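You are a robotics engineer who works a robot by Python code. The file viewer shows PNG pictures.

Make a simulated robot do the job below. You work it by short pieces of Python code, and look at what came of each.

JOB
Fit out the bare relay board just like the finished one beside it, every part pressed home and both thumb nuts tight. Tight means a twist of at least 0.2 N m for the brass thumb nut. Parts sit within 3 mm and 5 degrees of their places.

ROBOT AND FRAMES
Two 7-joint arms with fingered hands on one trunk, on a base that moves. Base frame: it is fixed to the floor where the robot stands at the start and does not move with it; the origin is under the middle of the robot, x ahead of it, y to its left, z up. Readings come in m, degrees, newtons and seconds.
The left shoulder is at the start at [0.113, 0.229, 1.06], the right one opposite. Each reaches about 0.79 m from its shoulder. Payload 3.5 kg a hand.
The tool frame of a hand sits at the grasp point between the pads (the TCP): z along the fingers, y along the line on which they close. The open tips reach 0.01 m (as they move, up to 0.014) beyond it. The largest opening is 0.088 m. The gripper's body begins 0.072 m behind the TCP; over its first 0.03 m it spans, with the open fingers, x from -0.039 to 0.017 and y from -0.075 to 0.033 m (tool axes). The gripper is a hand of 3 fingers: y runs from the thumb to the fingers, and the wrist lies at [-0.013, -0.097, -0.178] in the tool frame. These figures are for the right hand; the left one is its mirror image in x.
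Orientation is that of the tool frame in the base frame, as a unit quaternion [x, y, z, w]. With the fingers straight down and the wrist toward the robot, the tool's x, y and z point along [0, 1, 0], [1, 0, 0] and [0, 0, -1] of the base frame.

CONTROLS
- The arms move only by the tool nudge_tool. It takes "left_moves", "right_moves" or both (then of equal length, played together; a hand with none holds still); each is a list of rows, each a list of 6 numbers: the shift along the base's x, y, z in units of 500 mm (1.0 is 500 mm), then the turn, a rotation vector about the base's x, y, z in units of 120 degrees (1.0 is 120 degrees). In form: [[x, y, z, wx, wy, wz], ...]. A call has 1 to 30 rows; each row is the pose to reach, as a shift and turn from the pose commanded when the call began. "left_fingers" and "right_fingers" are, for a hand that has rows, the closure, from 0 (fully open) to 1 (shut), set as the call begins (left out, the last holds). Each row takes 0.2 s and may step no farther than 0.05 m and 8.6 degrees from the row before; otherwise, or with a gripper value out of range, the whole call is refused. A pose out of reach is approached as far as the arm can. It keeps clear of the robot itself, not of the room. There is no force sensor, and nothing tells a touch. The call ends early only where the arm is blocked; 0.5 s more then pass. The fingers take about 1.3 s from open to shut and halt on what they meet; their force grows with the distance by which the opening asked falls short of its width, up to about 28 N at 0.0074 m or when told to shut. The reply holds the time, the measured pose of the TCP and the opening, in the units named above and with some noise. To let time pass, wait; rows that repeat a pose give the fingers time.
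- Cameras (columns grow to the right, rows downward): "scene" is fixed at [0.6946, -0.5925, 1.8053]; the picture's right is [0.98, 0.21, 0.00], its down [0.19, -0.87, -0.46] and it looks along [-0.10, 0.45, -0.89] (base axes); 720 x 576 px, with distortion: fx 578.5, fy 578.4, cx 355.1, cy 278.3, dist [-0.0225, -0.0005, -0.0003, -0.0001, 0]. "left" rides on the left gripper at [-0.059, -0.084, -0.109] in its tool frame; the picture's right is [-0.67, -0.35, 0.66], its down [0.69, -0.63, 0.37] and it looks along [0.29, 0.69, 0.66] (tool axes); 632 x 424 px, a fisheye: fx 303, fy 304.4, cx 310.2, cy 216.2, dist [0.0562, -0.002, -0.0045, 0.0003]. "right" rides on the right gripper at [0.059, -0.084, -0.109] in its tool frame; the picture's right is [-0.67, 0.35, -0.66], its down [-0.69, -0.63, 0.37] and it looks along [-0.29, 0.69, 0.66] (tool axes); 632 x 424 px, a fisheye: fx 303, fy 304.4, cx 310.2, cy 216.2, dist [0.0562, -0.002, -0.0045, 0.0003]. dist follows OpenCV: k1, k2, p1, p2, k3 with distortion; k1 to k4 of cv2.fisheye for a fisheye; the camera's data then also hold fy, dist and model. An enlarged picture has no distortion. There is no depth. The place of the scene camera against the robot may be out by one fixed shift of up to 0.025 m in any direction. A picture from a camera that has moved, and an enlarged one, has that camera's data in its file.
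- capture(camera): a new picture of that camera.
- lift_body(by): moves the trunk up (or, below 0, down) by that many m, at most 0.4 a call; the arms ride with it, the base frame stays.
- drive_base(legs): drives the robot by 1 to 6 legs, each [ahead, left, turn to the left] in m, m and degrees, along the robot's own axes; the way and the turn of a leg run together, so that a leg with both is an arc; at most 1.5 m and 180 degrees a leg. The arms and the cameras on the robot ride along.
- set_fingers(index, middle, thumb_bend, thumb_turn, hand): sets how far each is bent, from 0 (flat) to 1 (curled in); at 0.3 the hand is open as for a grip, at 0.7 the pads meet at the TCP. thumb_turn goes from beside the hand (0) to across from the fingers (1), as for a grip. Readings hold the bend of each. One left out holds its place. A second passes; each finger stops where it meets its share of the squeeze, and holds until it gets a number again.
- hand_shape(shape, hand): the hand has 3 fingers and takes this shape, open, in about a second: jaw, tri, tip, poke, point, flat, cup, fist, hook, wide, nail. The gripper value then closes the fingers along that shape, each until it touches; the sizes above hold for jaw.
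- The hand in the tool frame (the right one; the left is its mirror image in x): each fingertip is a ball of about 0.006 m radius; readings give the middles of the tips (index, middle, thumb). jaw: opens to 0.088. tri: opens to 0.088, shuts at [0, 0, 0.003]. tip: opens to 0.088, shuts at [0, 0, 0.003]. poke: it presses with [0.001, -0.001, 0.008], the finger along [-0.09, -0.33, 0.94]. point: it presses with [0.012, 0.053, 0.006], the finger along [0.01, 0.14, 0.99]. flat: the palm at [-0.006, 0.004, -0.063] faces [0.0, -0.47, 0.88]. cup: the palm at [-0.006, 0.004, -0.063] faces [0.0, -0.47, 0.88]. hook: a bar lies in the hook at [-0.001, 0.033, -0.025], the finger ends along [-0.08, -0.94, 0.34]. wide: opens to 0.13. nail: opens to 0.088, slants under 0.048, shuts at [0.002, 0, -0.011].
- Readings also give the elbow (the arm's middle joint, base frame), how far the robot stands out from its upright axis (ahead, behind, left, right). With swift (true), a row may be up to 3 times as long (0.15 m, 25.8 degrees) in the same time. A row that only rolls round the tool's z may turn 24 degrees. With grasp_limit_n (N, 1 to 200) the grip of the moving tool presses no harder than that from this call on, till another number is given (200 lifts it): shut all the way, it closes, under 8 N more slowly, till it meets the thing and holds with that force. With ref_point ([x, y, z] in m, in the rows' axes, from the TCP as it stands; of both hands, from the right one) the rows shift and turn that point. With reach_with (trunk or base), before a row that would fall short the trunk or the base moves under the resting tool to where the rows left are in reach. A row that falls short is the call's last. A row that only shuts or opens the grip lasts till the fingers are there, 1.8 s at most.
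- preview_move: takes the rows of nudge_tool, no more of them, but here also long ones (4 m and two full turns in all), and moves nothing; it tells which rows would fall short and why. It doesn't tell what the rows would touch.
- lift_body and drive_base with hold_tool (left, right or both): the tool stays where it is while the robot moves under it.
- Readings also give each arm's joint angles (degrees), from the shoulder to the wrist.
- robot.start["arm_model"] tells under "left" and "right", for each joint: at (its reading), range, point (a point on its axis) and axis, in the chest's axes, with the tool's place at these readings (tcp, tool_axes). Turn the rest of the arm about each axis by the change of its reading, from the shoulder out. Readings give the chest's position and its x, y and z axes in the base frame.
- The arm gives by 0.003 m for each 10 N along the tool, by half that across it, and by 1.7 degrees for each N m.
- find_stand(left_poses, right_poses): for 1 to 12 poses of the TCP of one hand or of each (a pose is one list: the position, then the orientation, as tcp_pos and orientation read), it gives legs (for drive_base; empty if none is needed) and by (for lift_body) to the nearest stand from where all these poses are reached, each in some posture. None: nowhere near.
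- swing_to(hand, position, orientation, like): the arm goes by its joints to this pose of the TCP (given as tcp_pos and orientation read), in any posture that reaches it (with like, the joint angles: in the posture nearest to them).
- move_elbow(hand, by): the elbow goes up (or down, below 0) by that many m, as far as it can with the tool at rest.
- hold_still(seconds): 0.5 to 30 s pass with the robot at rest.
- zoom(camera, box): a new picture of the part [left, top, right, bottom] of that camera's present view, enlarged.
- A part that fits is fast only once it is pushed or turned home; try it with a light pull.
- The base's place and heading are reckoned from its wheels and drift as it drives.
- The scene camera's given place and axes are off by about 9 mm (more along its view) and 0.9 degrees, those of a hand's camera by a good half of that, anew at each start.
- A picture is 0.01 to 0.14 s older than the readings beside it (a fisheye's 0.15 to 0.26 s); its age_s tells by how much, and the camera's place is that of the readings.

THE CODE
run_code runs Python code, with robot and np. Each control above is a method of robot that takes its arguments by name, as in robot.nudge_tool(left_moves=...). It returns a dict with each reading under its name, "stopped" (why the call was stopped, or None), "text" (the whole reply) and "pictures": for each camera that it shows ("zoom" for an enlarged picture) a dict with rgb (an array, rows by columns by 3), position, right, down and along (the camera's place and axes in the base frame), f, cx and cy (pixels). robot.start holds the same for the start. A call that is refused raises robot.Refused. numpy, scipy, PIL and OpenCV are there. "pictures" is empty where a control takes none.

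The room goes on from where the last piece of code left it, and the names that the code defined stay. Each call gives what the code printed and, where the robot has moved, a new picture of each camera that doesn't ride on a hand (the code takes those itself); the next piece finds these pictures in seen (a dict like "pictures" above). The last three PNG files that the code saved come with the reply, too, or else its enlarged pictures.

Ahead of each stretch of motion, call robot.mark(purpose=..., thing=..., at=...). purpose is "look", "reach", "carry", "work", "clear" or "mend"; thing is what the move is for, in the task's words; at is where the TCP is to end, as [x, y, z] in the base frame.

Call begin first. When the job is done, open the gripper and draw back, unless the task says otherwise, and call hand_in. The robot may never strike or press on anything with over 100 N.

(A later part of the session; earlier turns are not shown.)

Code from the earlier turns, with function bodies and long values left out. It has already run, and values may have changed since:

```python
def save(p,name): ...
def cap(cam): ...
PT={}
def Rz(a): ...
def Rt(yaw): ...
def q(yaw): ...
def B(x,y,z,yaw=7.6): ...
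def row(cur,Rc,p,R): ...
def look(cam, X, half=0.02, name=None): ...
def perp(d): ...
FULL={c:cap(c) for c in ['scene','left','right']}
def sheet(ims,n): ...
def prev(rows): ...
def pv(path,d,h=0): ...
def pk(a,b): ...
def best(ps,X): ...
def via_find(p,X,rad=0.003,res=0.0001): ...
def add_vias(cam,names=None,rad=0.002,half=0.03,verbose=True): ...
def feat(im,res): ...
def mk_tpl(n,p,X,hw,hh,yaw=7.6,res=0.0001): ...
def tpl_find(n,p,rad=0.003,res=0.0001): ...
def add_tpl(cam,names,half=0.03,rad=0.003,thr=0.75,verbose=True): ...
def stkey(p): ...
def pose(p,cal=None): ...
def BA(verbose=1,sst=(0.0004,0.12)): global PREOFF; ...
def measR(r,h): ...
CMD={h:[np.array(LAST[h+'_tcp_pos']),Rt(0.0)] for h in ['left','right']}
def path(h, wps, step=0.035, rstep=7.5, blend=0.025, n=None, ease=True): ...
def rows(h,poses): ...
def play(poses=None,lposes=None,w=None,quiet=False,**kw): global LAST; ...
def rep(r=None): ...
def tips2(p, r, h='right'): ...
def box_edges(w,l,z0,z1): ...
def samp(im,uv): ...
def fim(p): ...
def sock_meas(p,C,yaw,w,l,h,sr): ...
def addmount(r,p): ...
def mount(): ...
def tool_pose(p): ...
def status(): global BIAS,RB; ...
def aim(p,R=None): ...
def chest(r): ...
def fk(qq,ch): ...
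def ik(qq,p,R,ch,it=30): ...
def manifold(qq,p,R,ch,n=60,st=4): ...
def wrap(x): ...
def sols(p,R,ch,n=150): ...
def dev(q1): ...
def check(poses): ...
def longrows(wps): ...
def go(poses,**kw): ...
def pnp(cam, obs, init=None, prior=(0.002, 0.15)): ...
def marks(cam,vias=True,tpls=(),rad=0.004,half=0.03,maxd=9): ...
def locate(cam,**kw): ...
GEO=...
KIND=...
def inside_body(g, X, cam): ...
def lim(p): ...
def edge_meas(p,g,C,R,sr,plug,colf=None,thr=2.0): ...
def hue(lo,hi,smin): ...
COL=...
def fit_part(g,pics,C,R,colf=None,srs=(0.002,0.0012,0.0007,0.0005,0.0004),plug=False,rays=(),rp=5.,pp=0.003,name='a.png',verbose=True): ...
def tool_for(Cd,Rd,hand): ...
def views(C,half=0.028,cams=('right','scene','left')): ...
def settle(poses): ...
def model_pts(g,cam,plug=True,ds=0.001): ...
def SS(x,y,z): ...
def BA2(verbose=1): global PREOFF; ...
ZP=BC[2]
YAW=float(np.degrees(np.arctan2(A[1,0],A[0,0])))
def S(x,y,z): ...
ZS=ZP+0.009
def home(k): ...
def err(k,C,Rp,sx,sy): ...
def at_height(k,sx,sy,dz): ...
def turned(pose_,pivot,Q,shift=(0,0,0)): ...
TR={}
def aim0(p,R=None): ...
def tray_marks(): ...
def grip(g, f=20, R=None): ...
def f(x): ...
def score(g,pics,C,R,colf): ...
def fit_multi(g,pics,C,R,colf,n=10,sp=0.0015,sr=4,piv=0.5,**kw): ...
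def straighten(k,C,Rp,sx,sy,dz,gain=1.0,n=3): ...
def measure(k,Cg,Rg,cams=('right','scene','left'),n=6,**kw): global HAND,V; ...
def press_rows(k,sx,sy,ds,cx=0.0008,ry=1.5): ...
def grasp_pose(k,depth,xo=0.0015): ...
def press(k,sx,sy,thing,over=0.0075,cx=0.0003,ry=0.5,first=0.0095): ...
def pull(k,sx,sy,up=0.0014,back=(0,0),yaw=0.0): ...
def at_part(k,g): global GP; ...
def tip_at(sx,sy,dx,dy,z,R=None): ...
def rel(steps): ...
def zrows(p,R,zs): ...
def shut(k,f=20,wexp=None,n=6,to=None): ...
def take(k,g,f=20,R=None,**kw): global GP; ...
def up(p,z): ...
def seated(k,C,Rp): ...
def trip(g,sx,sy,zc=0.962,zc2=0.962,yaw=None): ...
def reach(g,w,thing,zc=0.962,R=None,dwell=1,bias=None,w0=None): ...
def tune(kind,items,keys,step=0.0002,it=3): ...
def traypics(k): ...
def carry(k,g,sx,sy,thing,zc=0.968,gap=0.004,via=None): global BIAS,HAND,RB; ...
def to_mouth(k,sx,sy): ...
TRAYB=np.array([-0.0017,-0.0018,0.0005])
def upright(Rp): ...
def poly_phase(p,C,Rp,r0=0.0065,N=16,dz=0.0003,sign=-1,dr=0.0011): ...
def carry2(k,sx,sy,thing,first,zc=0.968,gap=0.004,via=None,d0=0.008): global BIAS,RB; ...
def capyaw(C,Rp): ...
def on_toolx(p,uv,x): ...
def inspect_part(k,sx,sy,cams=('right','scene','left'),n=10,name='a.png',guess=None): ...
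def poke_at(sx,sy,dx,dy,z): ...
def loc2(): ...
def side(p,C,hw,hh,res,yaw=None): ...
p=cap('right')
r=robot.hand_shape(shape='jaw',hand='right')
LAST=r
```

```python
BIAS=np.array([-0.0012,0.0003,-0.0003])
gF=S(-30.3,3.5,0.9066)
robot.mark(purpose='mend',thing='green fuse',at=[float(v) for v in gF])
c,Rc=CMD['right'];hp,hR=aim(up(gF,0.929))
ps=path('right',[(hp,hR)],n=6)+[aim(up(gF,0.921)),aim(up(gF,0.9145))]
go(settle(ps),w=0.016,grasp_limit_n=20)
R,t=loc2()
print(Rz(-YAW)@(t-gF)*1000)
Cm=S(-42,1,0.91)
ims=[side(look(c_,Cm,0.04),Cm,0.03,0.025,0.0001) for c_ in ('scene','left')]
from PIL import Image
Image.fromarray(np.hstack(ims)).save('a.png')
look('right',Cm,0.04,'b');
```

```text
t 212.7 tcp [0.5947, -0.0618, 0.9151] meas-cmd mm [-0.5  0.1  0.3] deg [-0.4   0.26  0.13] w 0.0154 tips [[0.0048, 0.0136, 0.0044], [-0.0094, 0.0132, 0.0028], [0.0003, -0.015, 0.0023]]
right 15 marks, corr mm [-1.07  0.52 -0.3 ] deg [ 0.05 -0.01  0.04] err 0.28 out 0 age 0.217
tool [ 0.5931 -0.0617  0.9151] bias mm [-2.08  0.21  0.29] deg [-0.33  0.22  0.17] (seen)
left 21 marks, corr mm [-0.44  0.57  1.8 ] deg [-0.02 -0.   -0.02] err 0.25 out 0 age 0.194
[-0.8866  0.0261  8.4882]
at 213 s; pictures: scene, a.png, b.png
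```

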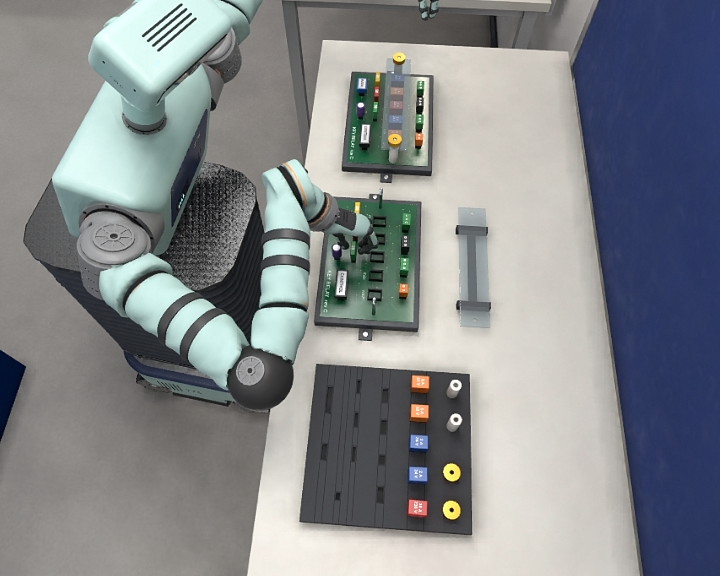

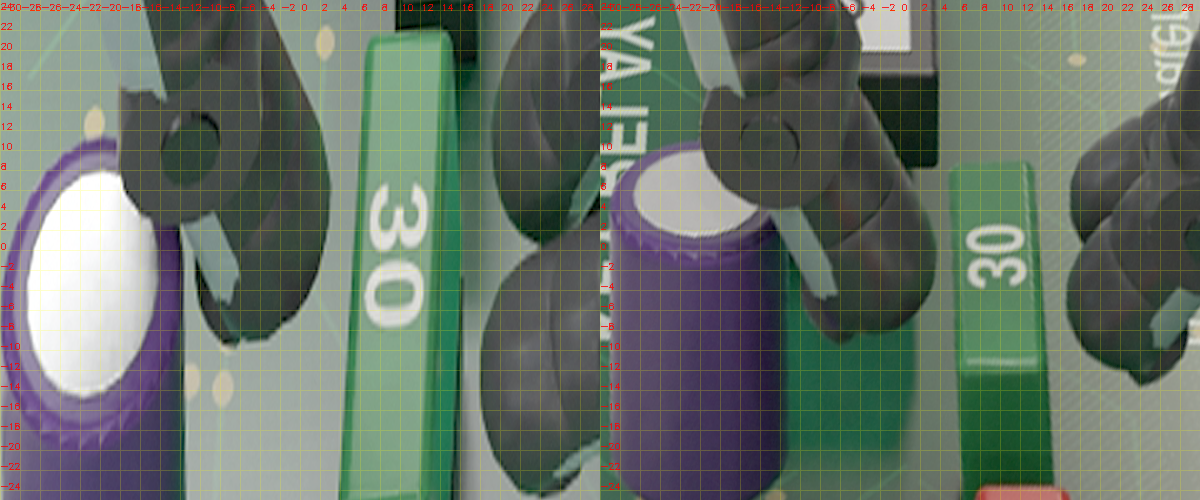

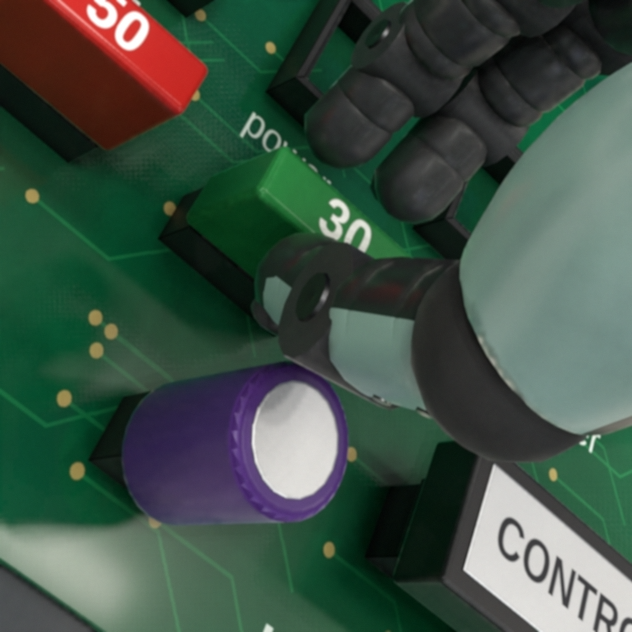

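```python
Cc,Rc_,vs=inspect_part('cap',-62,-2,name='a.png')
Cf,Rf,vs=inspect_part('f30',-31,0,guess=(-2,-3,0),name='b.png')
```

```text
scores [189, 189, 189, 188, 188, 187]
fit [ 0.5631 -0.072   0.9131] rot [  0.91   0.05 -30.35] n [89, 82, 58] med 0.052
plug tip from socket mouth mm [-0.08 -0.31 -7.8 ]  top above home 0.19  top xy [-0.2  -0.84]
scores [282, 282, 282, 282, 280, 280]
fit [ 0.5922 -0.0642  0.9085] rot [-3.14 -3.31 -0.1 ] n [89, 152, 94] med 0.057
plug tip from socket mouth mm [ 0.31 -0.49 -7.32]  top above home 0.59  top xy [-1.36  1.11]
at 213 s; pictures: a.png, b.png
```

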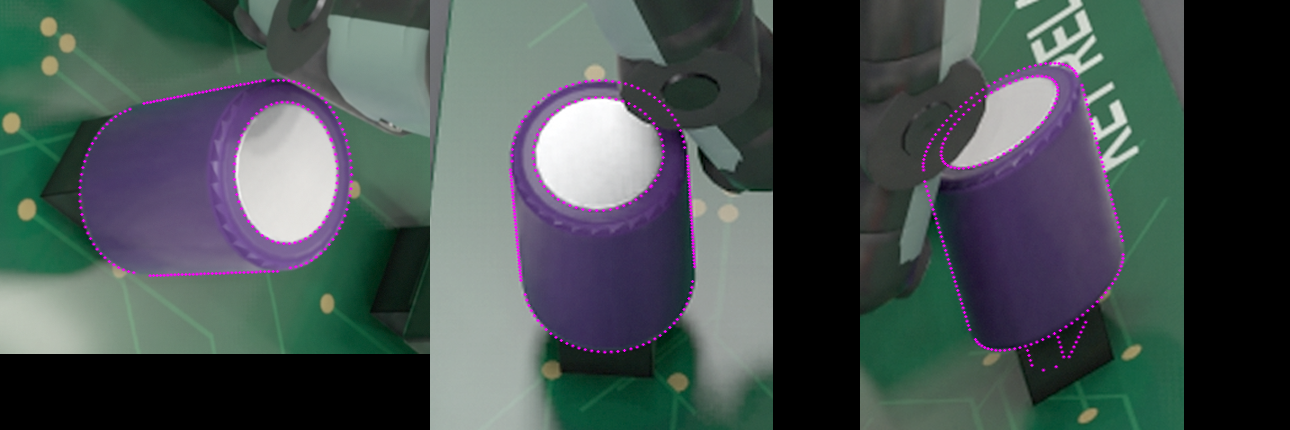

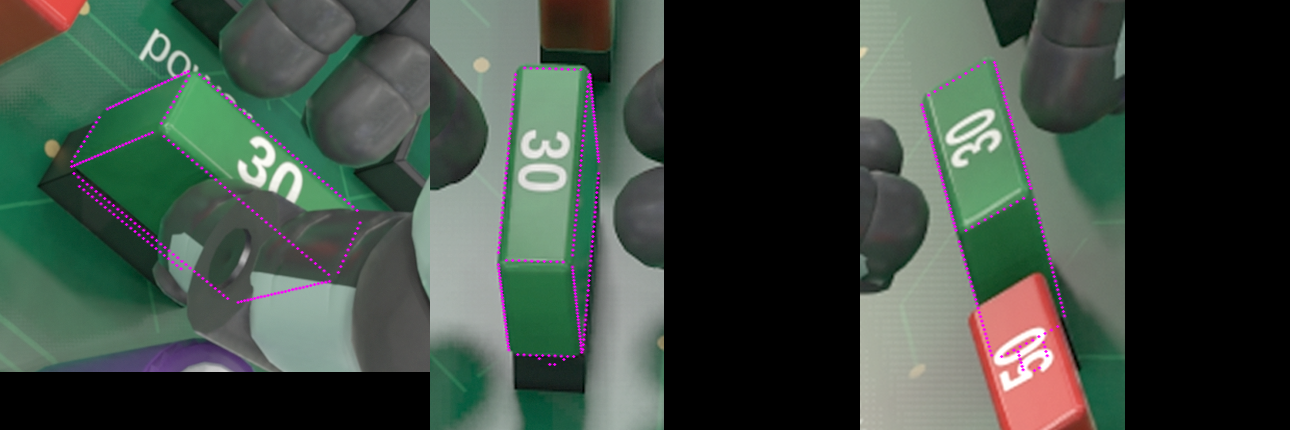

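```python
ps=rel([(0.6,-0.6,0.2),(1.2,-1.8,0.2),(1.2,-2.2,0.2)]);ps=ps+[ps[-1]]*4
go(ps,w=0,grasp_limit_n=14)
R,t=loc2()
Cf,Rf,vs=inspect_part('f30',-31,0,guess=(-2,-1,0),name='b.png')
ims=[side(look(c_,Cm,0.04),Cm,0.03,0.025,0.0001) for c_ in ('scene','left')]
Image.fromarray(np.hstack(ims)).save('a.png')
```

```text
t 215.0 tcp [0.5967, -0.0646, 0.9182] meas-cmd mm [ 0.1 -0.7  3.2] deg [-0.13 -0.13 -0.03] w 0.0008 tips [[0.0094, 0.0, 0.0021], [-0.0089, 0.005, 0.0011], [-0.0003, 0.0016, -0.001]]
right 17 marks, corr mm [-1.48 -0.22 -0.69] deg [0.07 0.03 0.14] err 0.26 out 0 age 0.213
tool [ 0.5951 -0.0635  0.9177] bias mm [-1.5   0.34  2.67] deg [-0.17  0.03  0.06] (seen)
left 22 marks, corr mm [-0.41  0.97  1.39] deg [-0.04  0.04  0.01] err 0.1 out 0 age 0.189
scores [145, 144, 143, 140, 139, 138]
fit [ 0.5929 -0.0647  0.9089] rot [-1.15 -1.73  0.39] n [91, 54, 53] med 0.094
plug tip from socket mouth mm [ 0.16 -0.03 -7.04]  top above home 0.94  top xy [-0.72  0.54]
at 215 s; pictures: scene, b.png, a.png
```

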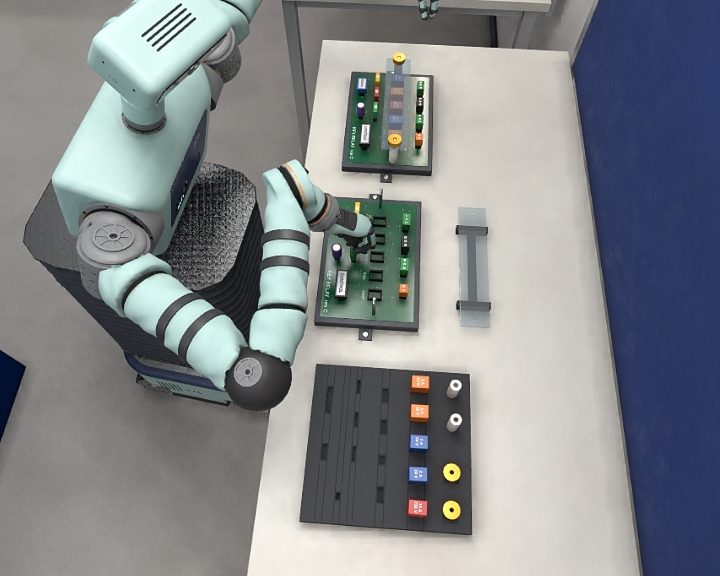

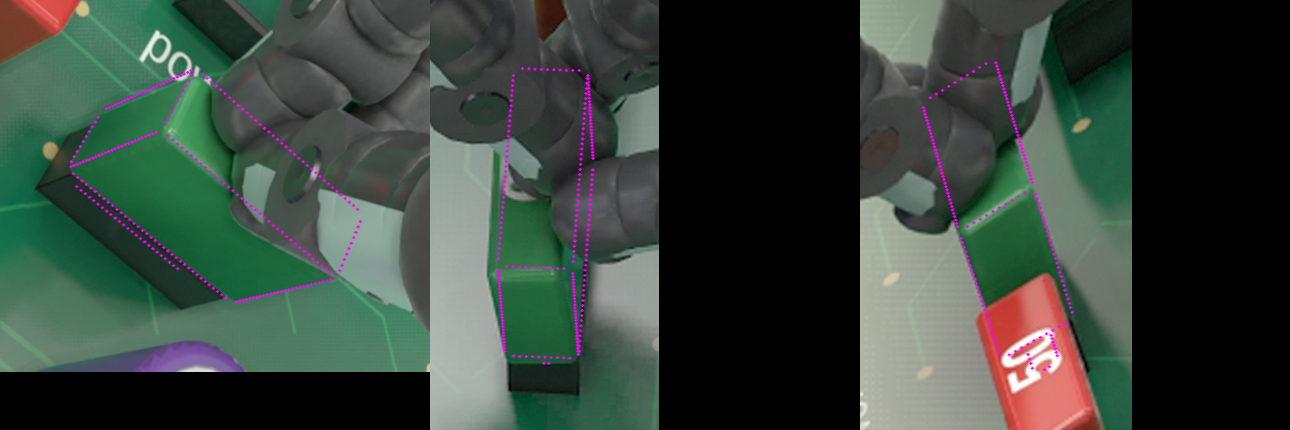

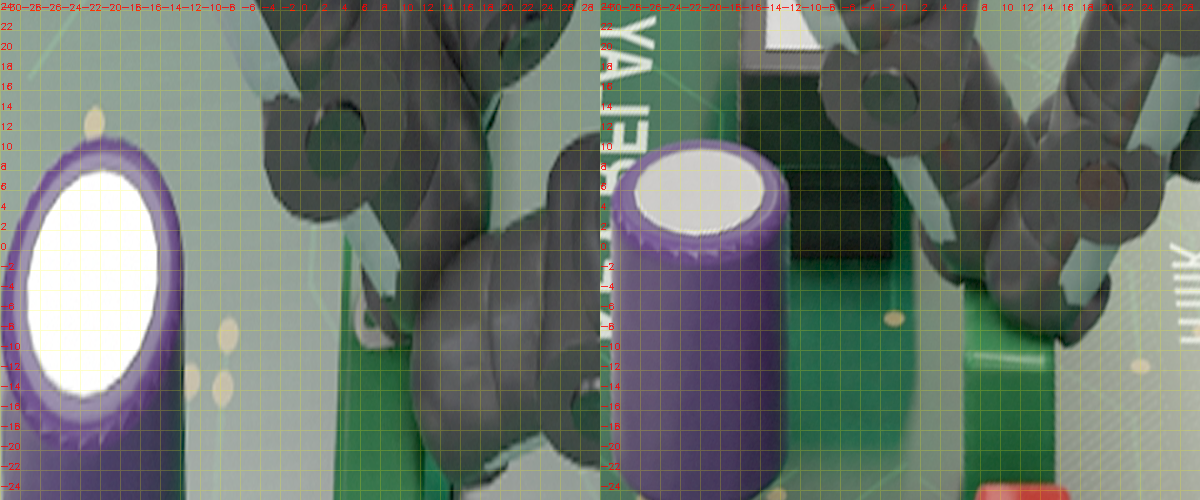

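```python
go(settle(rel([(0.3,0,-1.5),(0.6,0,-3.0),(0.8,0,-4.2)])))
R,t=loc2()
Cf,Rf,vs=inspect_part('f30',-31,0,guess=(0,-1,0),name='b.png')
```

```text
t 216.1 tcp [0.5976, -0.0625, 0.9169] meas-cmd mm [0.2 1.3 6.1] deg [-0.04 -0.37 -0.11] w 0.0 tips [[0.0037, -0.0028, 0.0008], [-0.0098, 0.0063, 0.0035], [-0.0033, 0.0012, -0.0006]]
right 17 marks, corr mm [-0.4   0.67  0.2 ] deg [-0.04 -0.04  0.08] err 0.22 out 0 age 0.227
tool [ 0.5966 -0.0633  0.9168] bias mm [-0.84  0.51  6.04] deg [ 0.06 -0.21 -0.04] (seen)
left 22 marks, corr mm [-0.19  0.19  1.84] deg [ 0.01  0.   -0.01] err 0.15 out 0 age 0.17
scores [242, 241, 237, 116, 95, 94]
fit [ 0.5898 -0.0661  0.9079] rot [-0.18 -9.37  1.46] n [124, 88, 95] med 0.061
plug tip from socket mouth mm [ 0.71 -0.44 -7.65]  top above home -0.04  top xy [-4.01 -0.41]
at 216 s; pictures: scene, b.png
```

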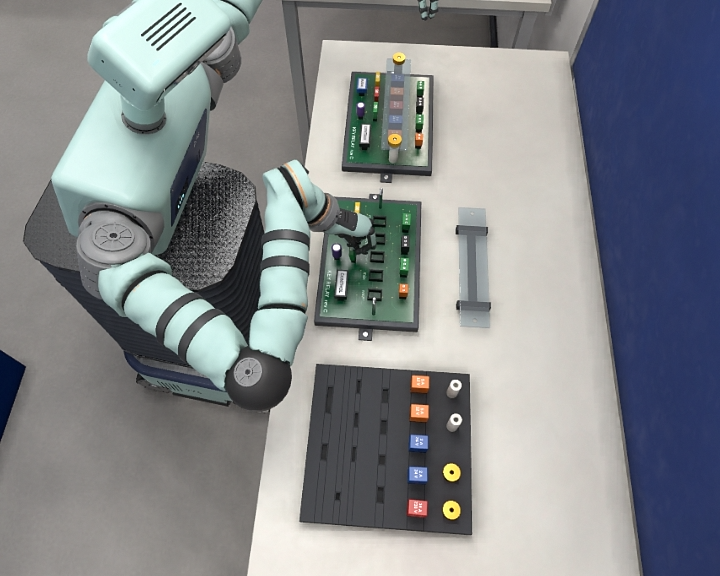

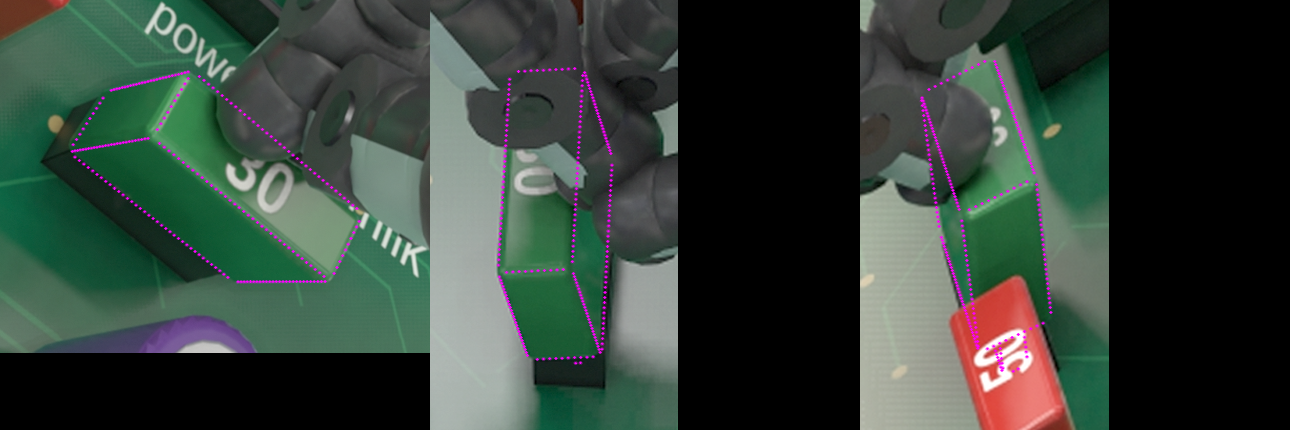

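```python
go(settle(rel([(1.2,0.1,0),(2.4,0.2,0),(3.4,0.3,0)])))
R,t=loc2()
Cf,Rf,vs=inspect_part('f30',-31,0,guess=(0,-3,0),name='b.png',n=14)
```

```text
t 217.2 tcp [0.6015, -0.0623, 0.9169] meas-cmd mm [0.7 0.8 6.1] deg [-0.06 -0.05 -0.03] w 0.0 tips [[0.0043, -0.0043, 0.0011], [-0.0098, 0.0063, 0.0035], [-0.0033, 0.0012, -0.0006]]
right 16 marks, corr mm [-0.8  -0.44 -1.97] deg [ 0.07 -0.05 -0.04] err 0.21 out 0 age 0.228
tool [ 0.6    -0.0626  0.9162] bias mm [-0.81  0.43  5.38] deg [-0.03 -0.1  -0.07] (seen)
left 22 marks, corr mm [0.19 0.57 1.18] deg [-0.05  0.07  0.  ] err 0.17 out 0 age 0.171
scores [224, 214, 214, 214, 208, 208]
fit [ 0.5926 -0.0647  0.9077] rot [-2.96 -2.44  1.82] n [122, 69, 74] med 0.073
plug tip from socket mouth mm [ 0.24 -0.86 -8.18]  top above home -0.25  top xy [-1.01  0.62]
at 217 s; pictures: scene, b.png
```

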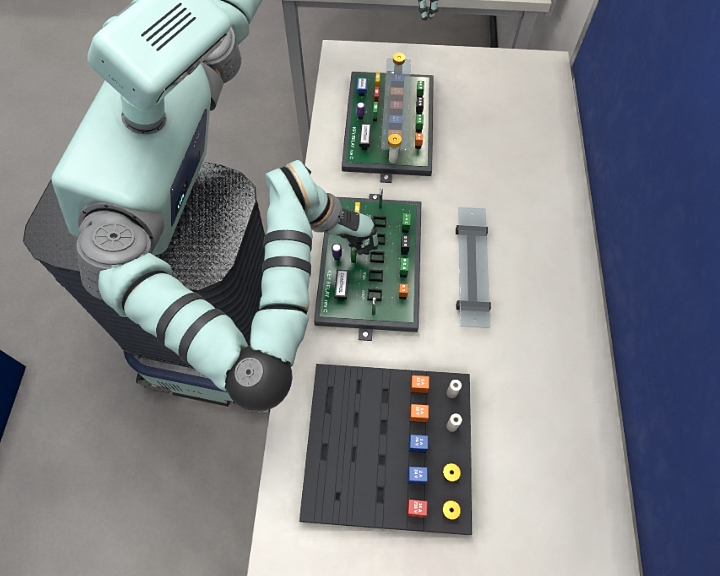

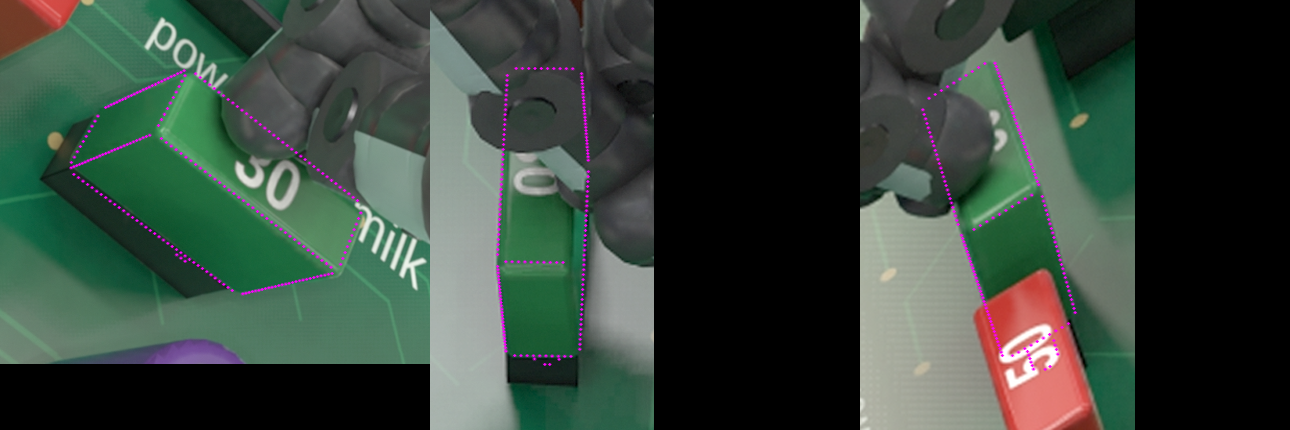

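```python
go(settle(rel([(0.7,-0.8,0),(1.3,-1.6,-0.3)])))
R,t=loc2()
Cf,Rf,vs=inspect_part('f30',-31,0,guess=(-1,0,1),name='b.png',n=14)
```

```text
t 218.1 tcp [0.6014, -0.0614, 0.916] meas-cmd mm [-0.9  3.1  5.5] deg [ 0.28 -0.19 -0.11] w 0.0 tips [[0.0043, -0.0043, 0.0011], [-0.0098, 0.0063, 0.0035], [-0.0033, 0.0012, -0.0006]]
right 16 marks, corr mm [-0.54  0.26 -0.35] deg [-0.01  0.03 -0.05] err 0.15 out 0 age 0.226
tool [ 0.601  -0.0629  0.916 ] bias mm [-1.22  1.56  5.49] deg [ 0.17 -0.14 -0.13] (seen)
left 22 marks, corr mm [-1.21  1.07  1.99] deg [-0.1   0.   -0.05] err 0.19 out 0 age 0.169
scores [210, 210, 210, 210, 209, 209]
fit [ 0.5935 -0.0651  0.908 ] rot [-1.48 -0.8   2.03] n [122, 68, 69] med 0.065
plug tip from socket mouth mm [ 0.21 -0.64 -7.92]  top above home 0.07  top xy [-0.21  0.1 ]
at 218 s; pictures: scene, b.png
```

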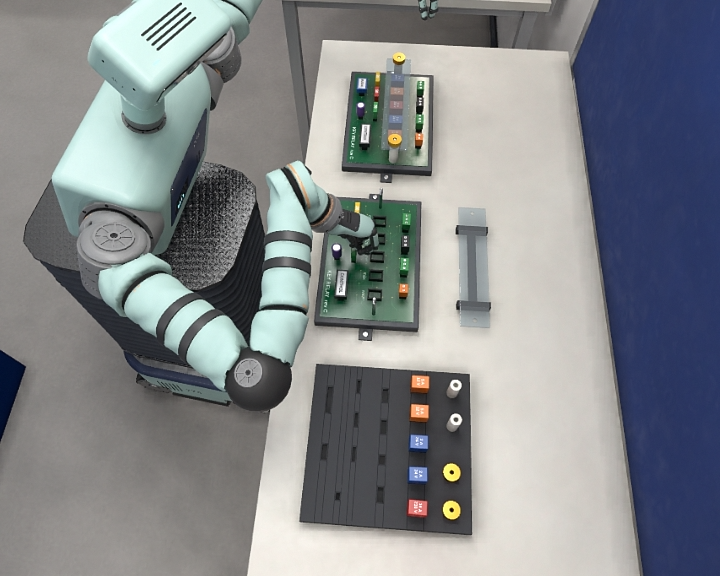

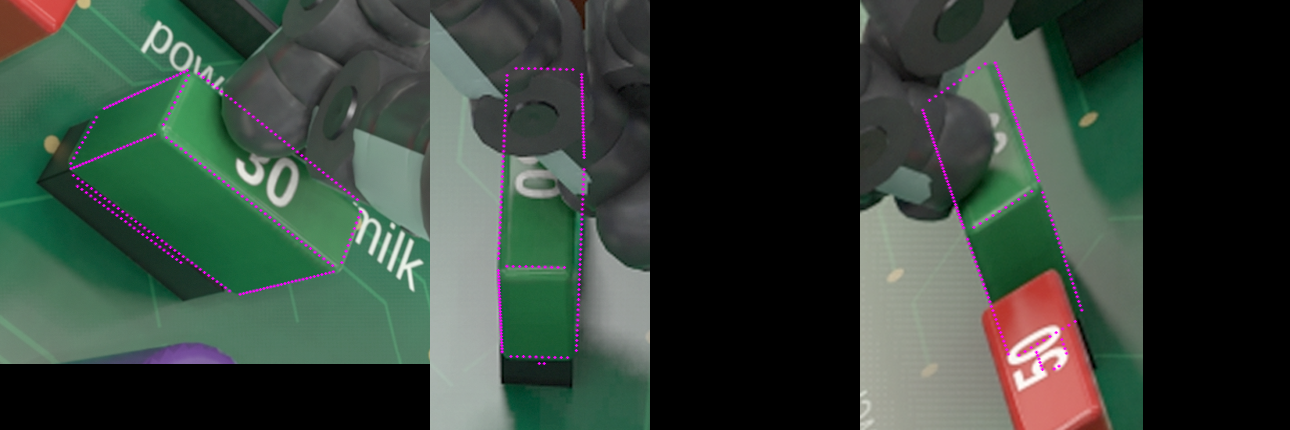

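```python
for k_,sy_ in (('f30',0),('f50',44),('f20',88)):
    c_,r_,vs=inspect_part(k_,-31,sy_,name='a.png' if k_=='f30' else 'b.png',n=14)
ims=[]
for sy_ in (0,44):
    Cm_=S(-31,sy_-14,ZS+0.008)
    ims.append(side(look('scene',Cm_,0.025),Cm_,0.012,0.02,0.00005))
Image.fromarray(np.hstack(ims)).save('c.png')
```

```text
scores [211, 211, 211, 211, 210, 210]
fit [ 0.5935 -0.0651  0.908 ] rot [-1.44 -0.8   2.03] n [123, 68, 69] med 0.065
plug tip from socket mouth mm [ 0.21 -0.62 -7.92]  top above home 0.07  top xy [-0.21  0.11]
scores [153, 153, 144, 137, 137, 137]
fit [ 0.5877 -0.0218  0.9077] rot [ 0.33 -3.03  1.51] n [119, 0, 78] med 0.074
plug tip from socket mouth mm [ 1.08 -0.14 -8.16]  top above home -0.2  top xy [-0.45 -0.33]
scores [202, 202, 202, 202, 202, 202]
fit [0.5824 0.0226 0.9082] rot [-1.15 -0.07 -0.71] n [129, 43, 87] med 0.075
plug tip from socket mouth mm [ 0.03 -0.37 -7.76]  top above home 0.24  top xy [-0.    0.21]
at 218 s; pictures: a.png, b.png, c.png
```

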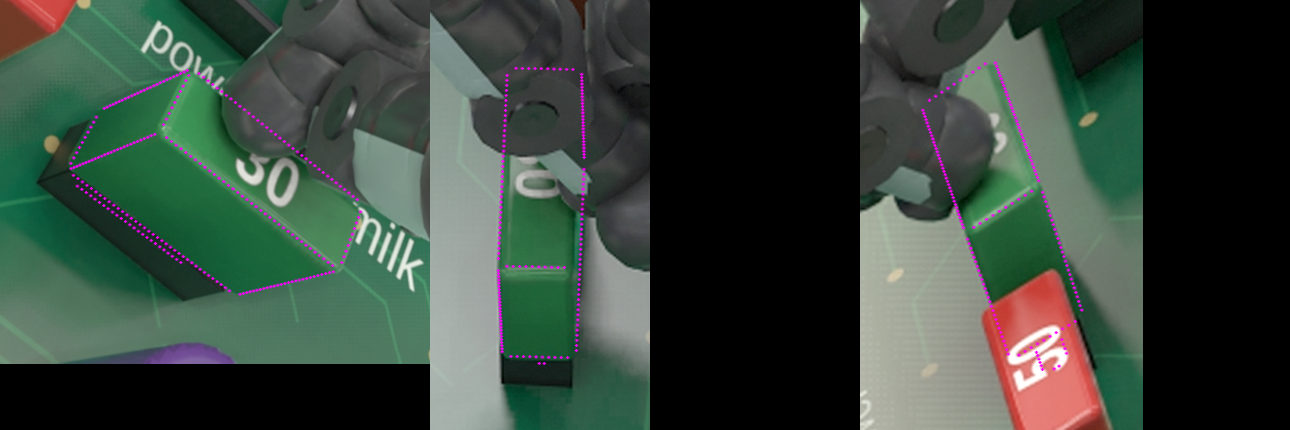

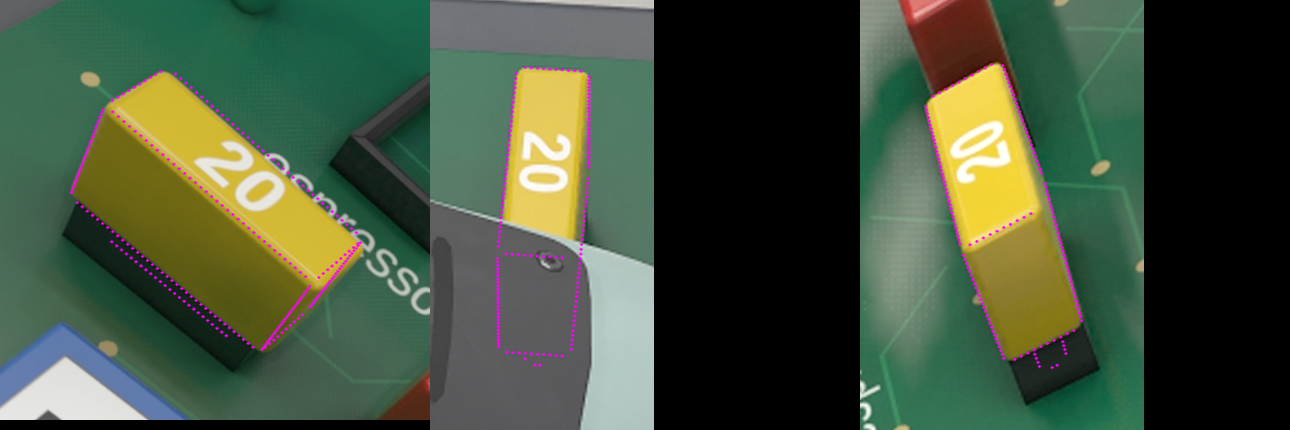

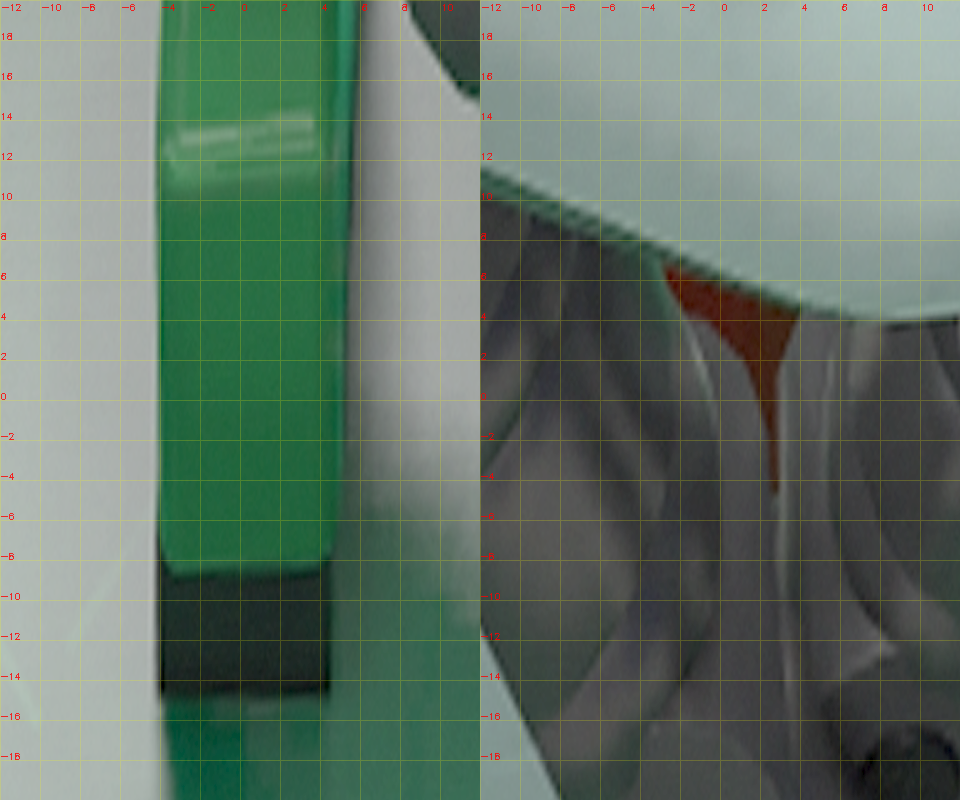

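```python
FULL['scene']=cap('scene')
look('scene',(np.array(PT['sp1'])+PT['sp2'])/2-[0,0,0.015],0.055,'a')
look('left',(np.array(PT['sp1'])+PT['sp2'])/2-[0,0,0.015],0.06,'b')
look('left',[0.598,0.40,0.92],0.05,'c');
```

```text
at 218 s; pictures: a.png, b.png, c.png
```

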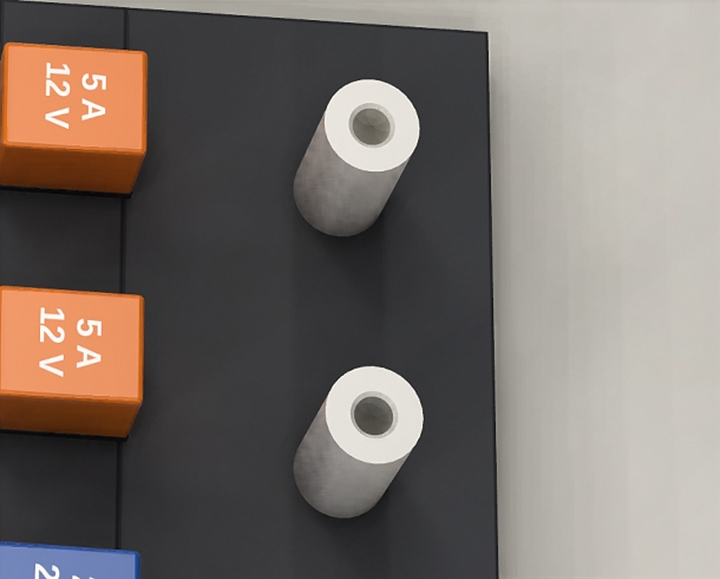

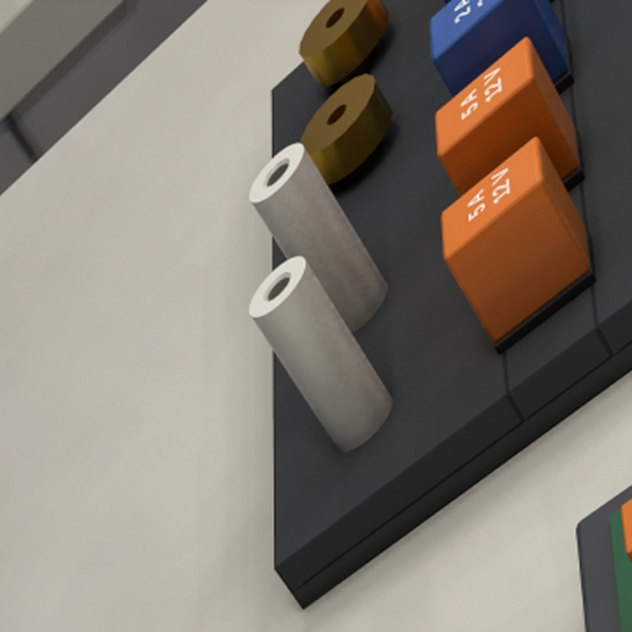

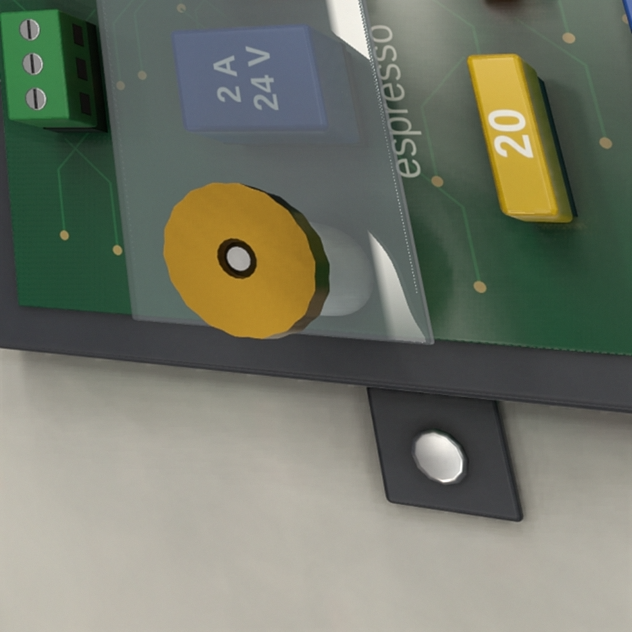

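```python
GEO['spacer']={'r':0.009,'h':0.044,'circ':[(0,0,0.0046)],'home':0.044+ZP-ZS,'ph':0.0,'pw':0.001,'pl':0.001}
for k in('sp1','sp2'):
    KIND[k]='spacer';COL[k]=None
    Cg=np.array(PT[k]);vs=views(Cg-[0,0,0.022],0.035,('scene','left'))
    c_,r_=fit_part(GEO['spacer'],vs,Cg,Rz(YAW),None,rp=0.3,name={'sp1':'a.png','sp2':'b.png'}[k]);TR[k]=(c_,Rz(YAW))
    print(score(GEO['spacer'],vs,c_,r_,None))
    for h_ in(0.043,0.044,0.045):
        for r0_ in (0.0088,0.009,0.0092):
            G=dict(GEO['spacer'],h=h_,r=r0_);c2,r2=fit_part(G,vs,c_,Rz(YAW),None,rp=0.3,name=None,verbose=False,srs=(0.0008,0.0005));print(h_,r0_,round(score(G,vs,c2,r2,None)),c2)
for k,sy_ in(('sp1',113),('sp2',-113),('sp1',-113),('sp2',113)):
    g=TR[k][0]-[0,0,0.008]
    w=[(up(CMD['right'][0],0.965),YAW),(up(g,0.965),YAW),(g,YAW),(up(g,0.99),YAW),(S(12,sy_,0.99),YAW),(S(12,sy_,0.912),YAW)]
    print(k,sy_,robot.preview_move(right_moves=longrows(w))['text'].split('\n')[0][:200])
```

```text
fit [ 0.8052 -0.2854  0.9175] rot [-0.39  0.07 -0.  ] n [162, 167] med 0.048
256.45270013717845
0.043 0.0088 195 [ 0.8051 -0.2852  0.9177]
0.043 0.009 259 [ 0.8052 -0.2854  0.9176]
0.043 0.0092 218 [ 0.8052 -0.2855  0.9175]
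0.044 0.0088 199 [ 0.8051 -0.2852  0.9176]
0.044 0.009 257 [ 0.8052 -0.2854  0.9175]
0.044 0.0092 238 [ 0.8052 -0.2855  0.9174]
0.045 0.0088 223 [ 0.8051 -0.2851  0.9177]
0.045 0.009 283 [ 0.8052 -0.2854  0.9177]
0.045 0.0092 238 [ 0.8052 -0.2856  0.9176]
fit [ 0.8123 -0.3401  0.9176] rot [-1.    0.42 -0.  ] n [161, 130] med 0.048
236.09428549419613
0.043 0.0088 179 [ 0.8121 -0.3399  0.9178]
0.043 0.009 229 [ 0.8122 -0.3402  0.9177]
0.043 0.0092 204 [ 0.8123 -0.3403  0.9175]
0.044 0.0088 172 [ 0.8122 -0.3399  0.9178]
0.044 0.009 236 [ 0.8123 -0.3401  0.9176]
0.044 0.0092 213 [ 0.8123 -0.3403  0.9174]
0.045 0.0088 203 [ 0.8121 -0.3399  0.9177]
0.045 0.009 253 [ 0.8123 -0.3402  0.9177]
0.045 0.0092 221 [ 0.8123 -0.3403  0.9176]
sp1 113 every row is in reach
sp2 -113 every row is in reach
sp1 -113 every row is in reach
sp2 113 every row is in reach
at 218 s; pictures: scene, a.png, b.png
```

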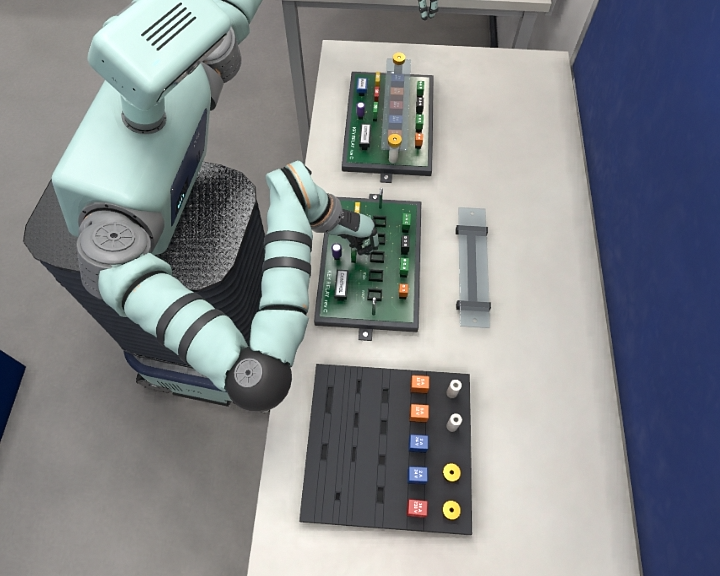

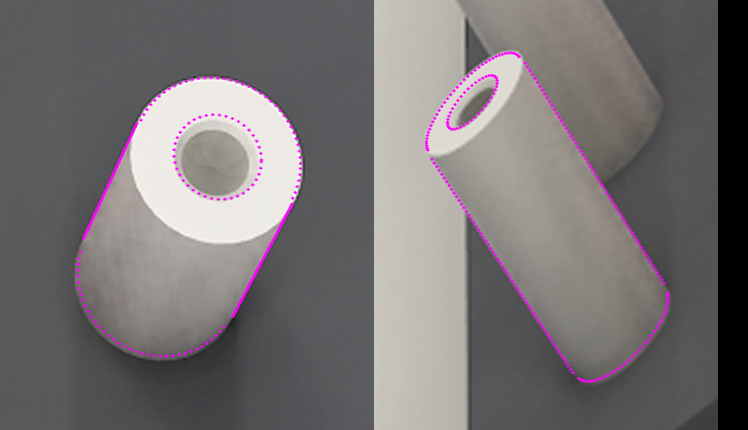

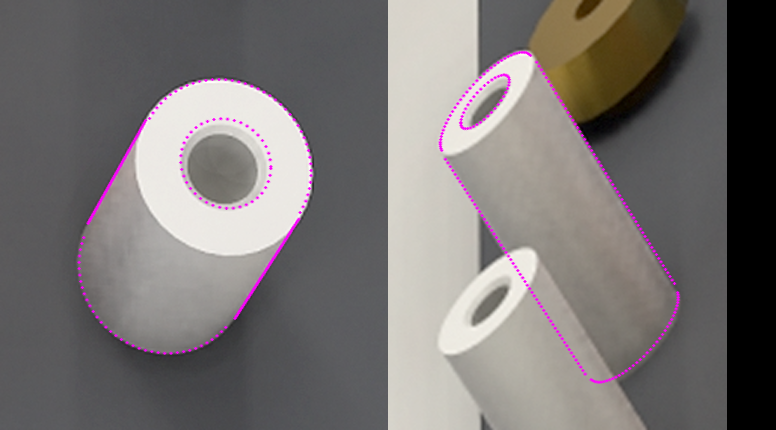

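```python
GEO['spacer'].update(h=0.045,home=0.045+ZP-ZS,circ=[(0,0,0.0044)])
TR['sp1']=(np.array([0.8052,-0.2854,0.9177]),Rz(YAW));TR['sp2']=(np.array([0.8123,-0.3402,0.9177]),Rz(YAW))
robot.mark(purpose='clear',thing='green fuse',at=[float(v) for v in S(-26,2,0.945)])
go(settle(rel([(-1.0,1.2,5),(-1.5,1.5,14),(-1.5,1.5,32)])))
R,t=loc2()
Cf,Rf,vs=inspect_part('f30',-31,0,guess=(-1,0,1),name='a.png',n=14)
c_,r_,vs=inspect_part('f50',-31,44,name='b.png',n=14)
```

```text
t 219.6 tcp [0.5991, -0.0623, 0.9423] meas-cmd mm [-1.5  0.9 -0.2] deg [-0.06 -0.05 -0.03] w 0.0 tips [[0.0066, -0.0041, 0.0009], [-0.0087, 0.0049, 0.0024], [-0.0009, 0.0024, -0.0006]]
right 18 marks, corr mm [ 0.71  0.28 -1.09] deg [-0.02  0.04 -0.01] err 0.18 out 0 age 0.24
tool [ 0.5987 -0.0637  0.9427] bias mm [-1.84 -0.49  0.24] deg [-0.05 -0.01 -0.03] (seen)
left 24 marks, corr mm [-0.26  0.49  1.52] deg [ 0.   -0.11 -0.  ] err 0.15 out 1 age 0.183
scores [266, 265, 265, 258, 257, 256]
fit [ 0.5936 -0.0653  0.9071] rot [ 0.18 -0.5   1.87] n [132, 98, 87] med 0.043
plug tip from socket mouth mm [ 0.14 -0.09 -8.82]  top above home -0.83  top xy [-0.11 -0.19]
scores [143, 143, 132, 132, 131, 128]
fit [ 0.5877 -0.0219  0.9077] rot [ 0.49 -2.74  1.57] n [90, 2, 82] med 0.06
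plug tip from socket mouth mm [ 0.94 -0.17 -8.15]  top above home -0.18  top xy [-0.44 -0.44]
at 220 s; pictures: scene, a.png, b.png
```

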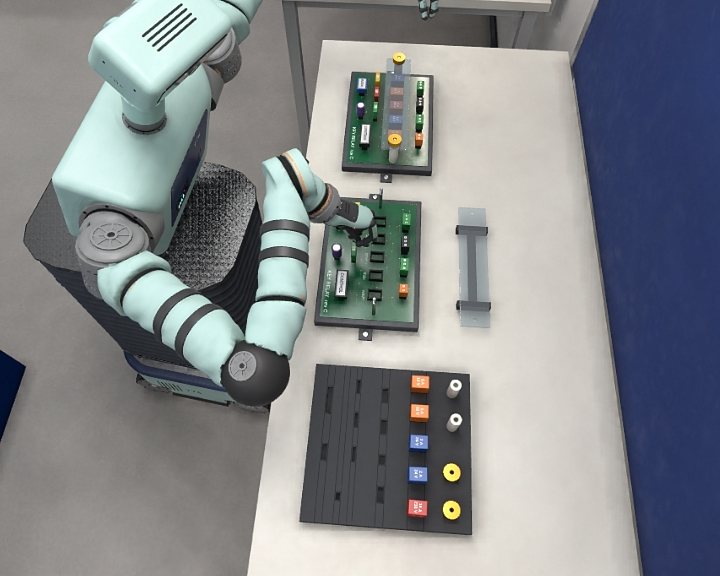

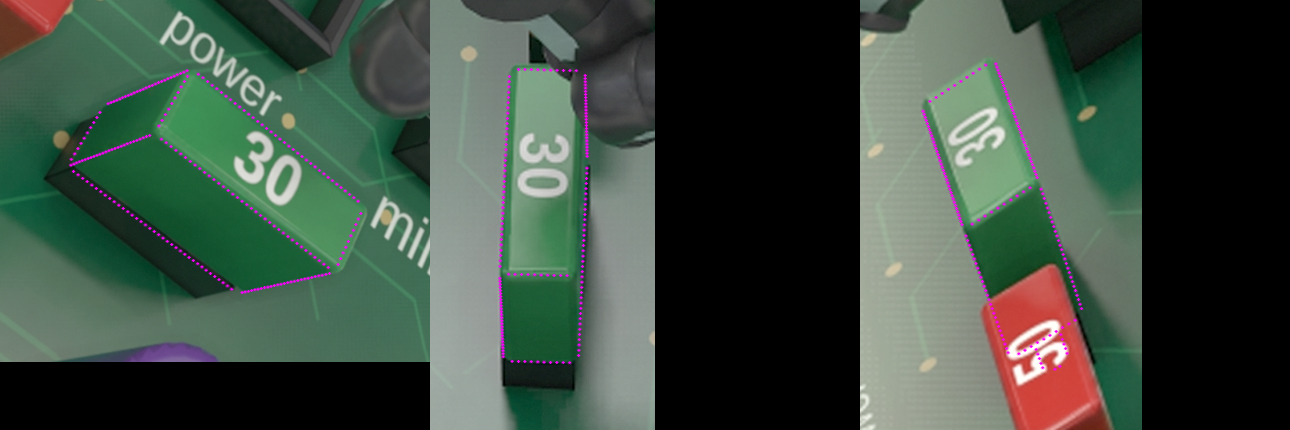

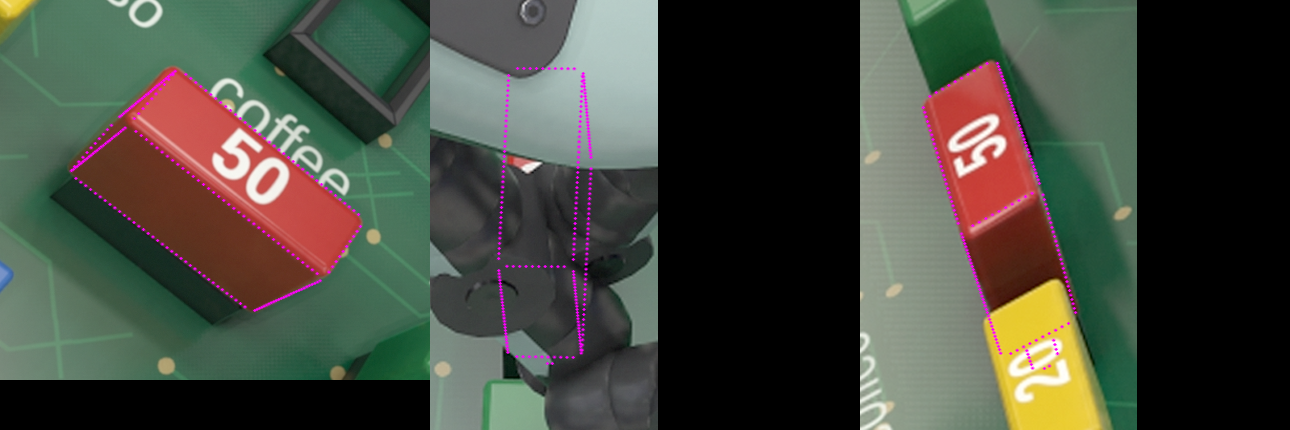

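```python
def cyl_grasp(k,depth,R=None,xo=0.002,yo=-0.0015):
    R=Rt(YAW) if R is None else R
    return TR[k][0]-[0,0,depth]+R@np.array([xo,yo,0])
k='sp1';g=cyl_grasp(k,0.010)
robot.mark(purpose='reach',thing='white spacer',at=[float(v) for v in g])
c,Rc=CMD['right'];gp,gR=aim0(g);gp=g-TRAYB
ps=path('right',[([c[0]+0.02,c[1]-0.02,0.968],gR),([gp[0],gp[1],0.968],gR),(up(gp,0.933),gR)],blend=0.03)
go(settle(ps),w=0.030)
locate('right',tpls=tray_marks(),maxd=0.3);R,t=status()
print('tool - goal, board axes mm',np.round(Rz(-YAW)@(t-g)*1000,2),LAST['right_joint angles'])
vs=views(TR[k][0]-[0,0,0.022],0.035)
c_,r_=fit_part(GEO['spacer'],vs,TR[k][0],Rz(YAW),None,rp=0.3,name='a.png')
```

```text
t 222.8 tcp [0.8052, -0.281, 0.9334] meas-cmd mm [0.  0.8 0.4] deg [ 0.17 -0.   -0.16] w 0.0295 tips [[0.0051, 0.0213, 0.0033], [-0.0108, 0.0203, 0.0023], [0.0006, -0.0221, 0.0025]]
right too few marks 2
tool [ 0.8043 -0.2831  0.9344] bias mm [-0.89 -1.26  1.41] deg [ 0.04 -0.07 -0.16] (read)
tool - goal, board axes mm [ 0.87  0.43 26.71] [75.6, 61.6, -30.6, 87.0, 91.1, -96.9, 55.3]
fit [ 0.8053 -0.2852  0.9169] rot [-0.18  0.01  0.  ] n [106, 158, 72] med 0.067
at 223 s; pictures: scene, a.png
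```

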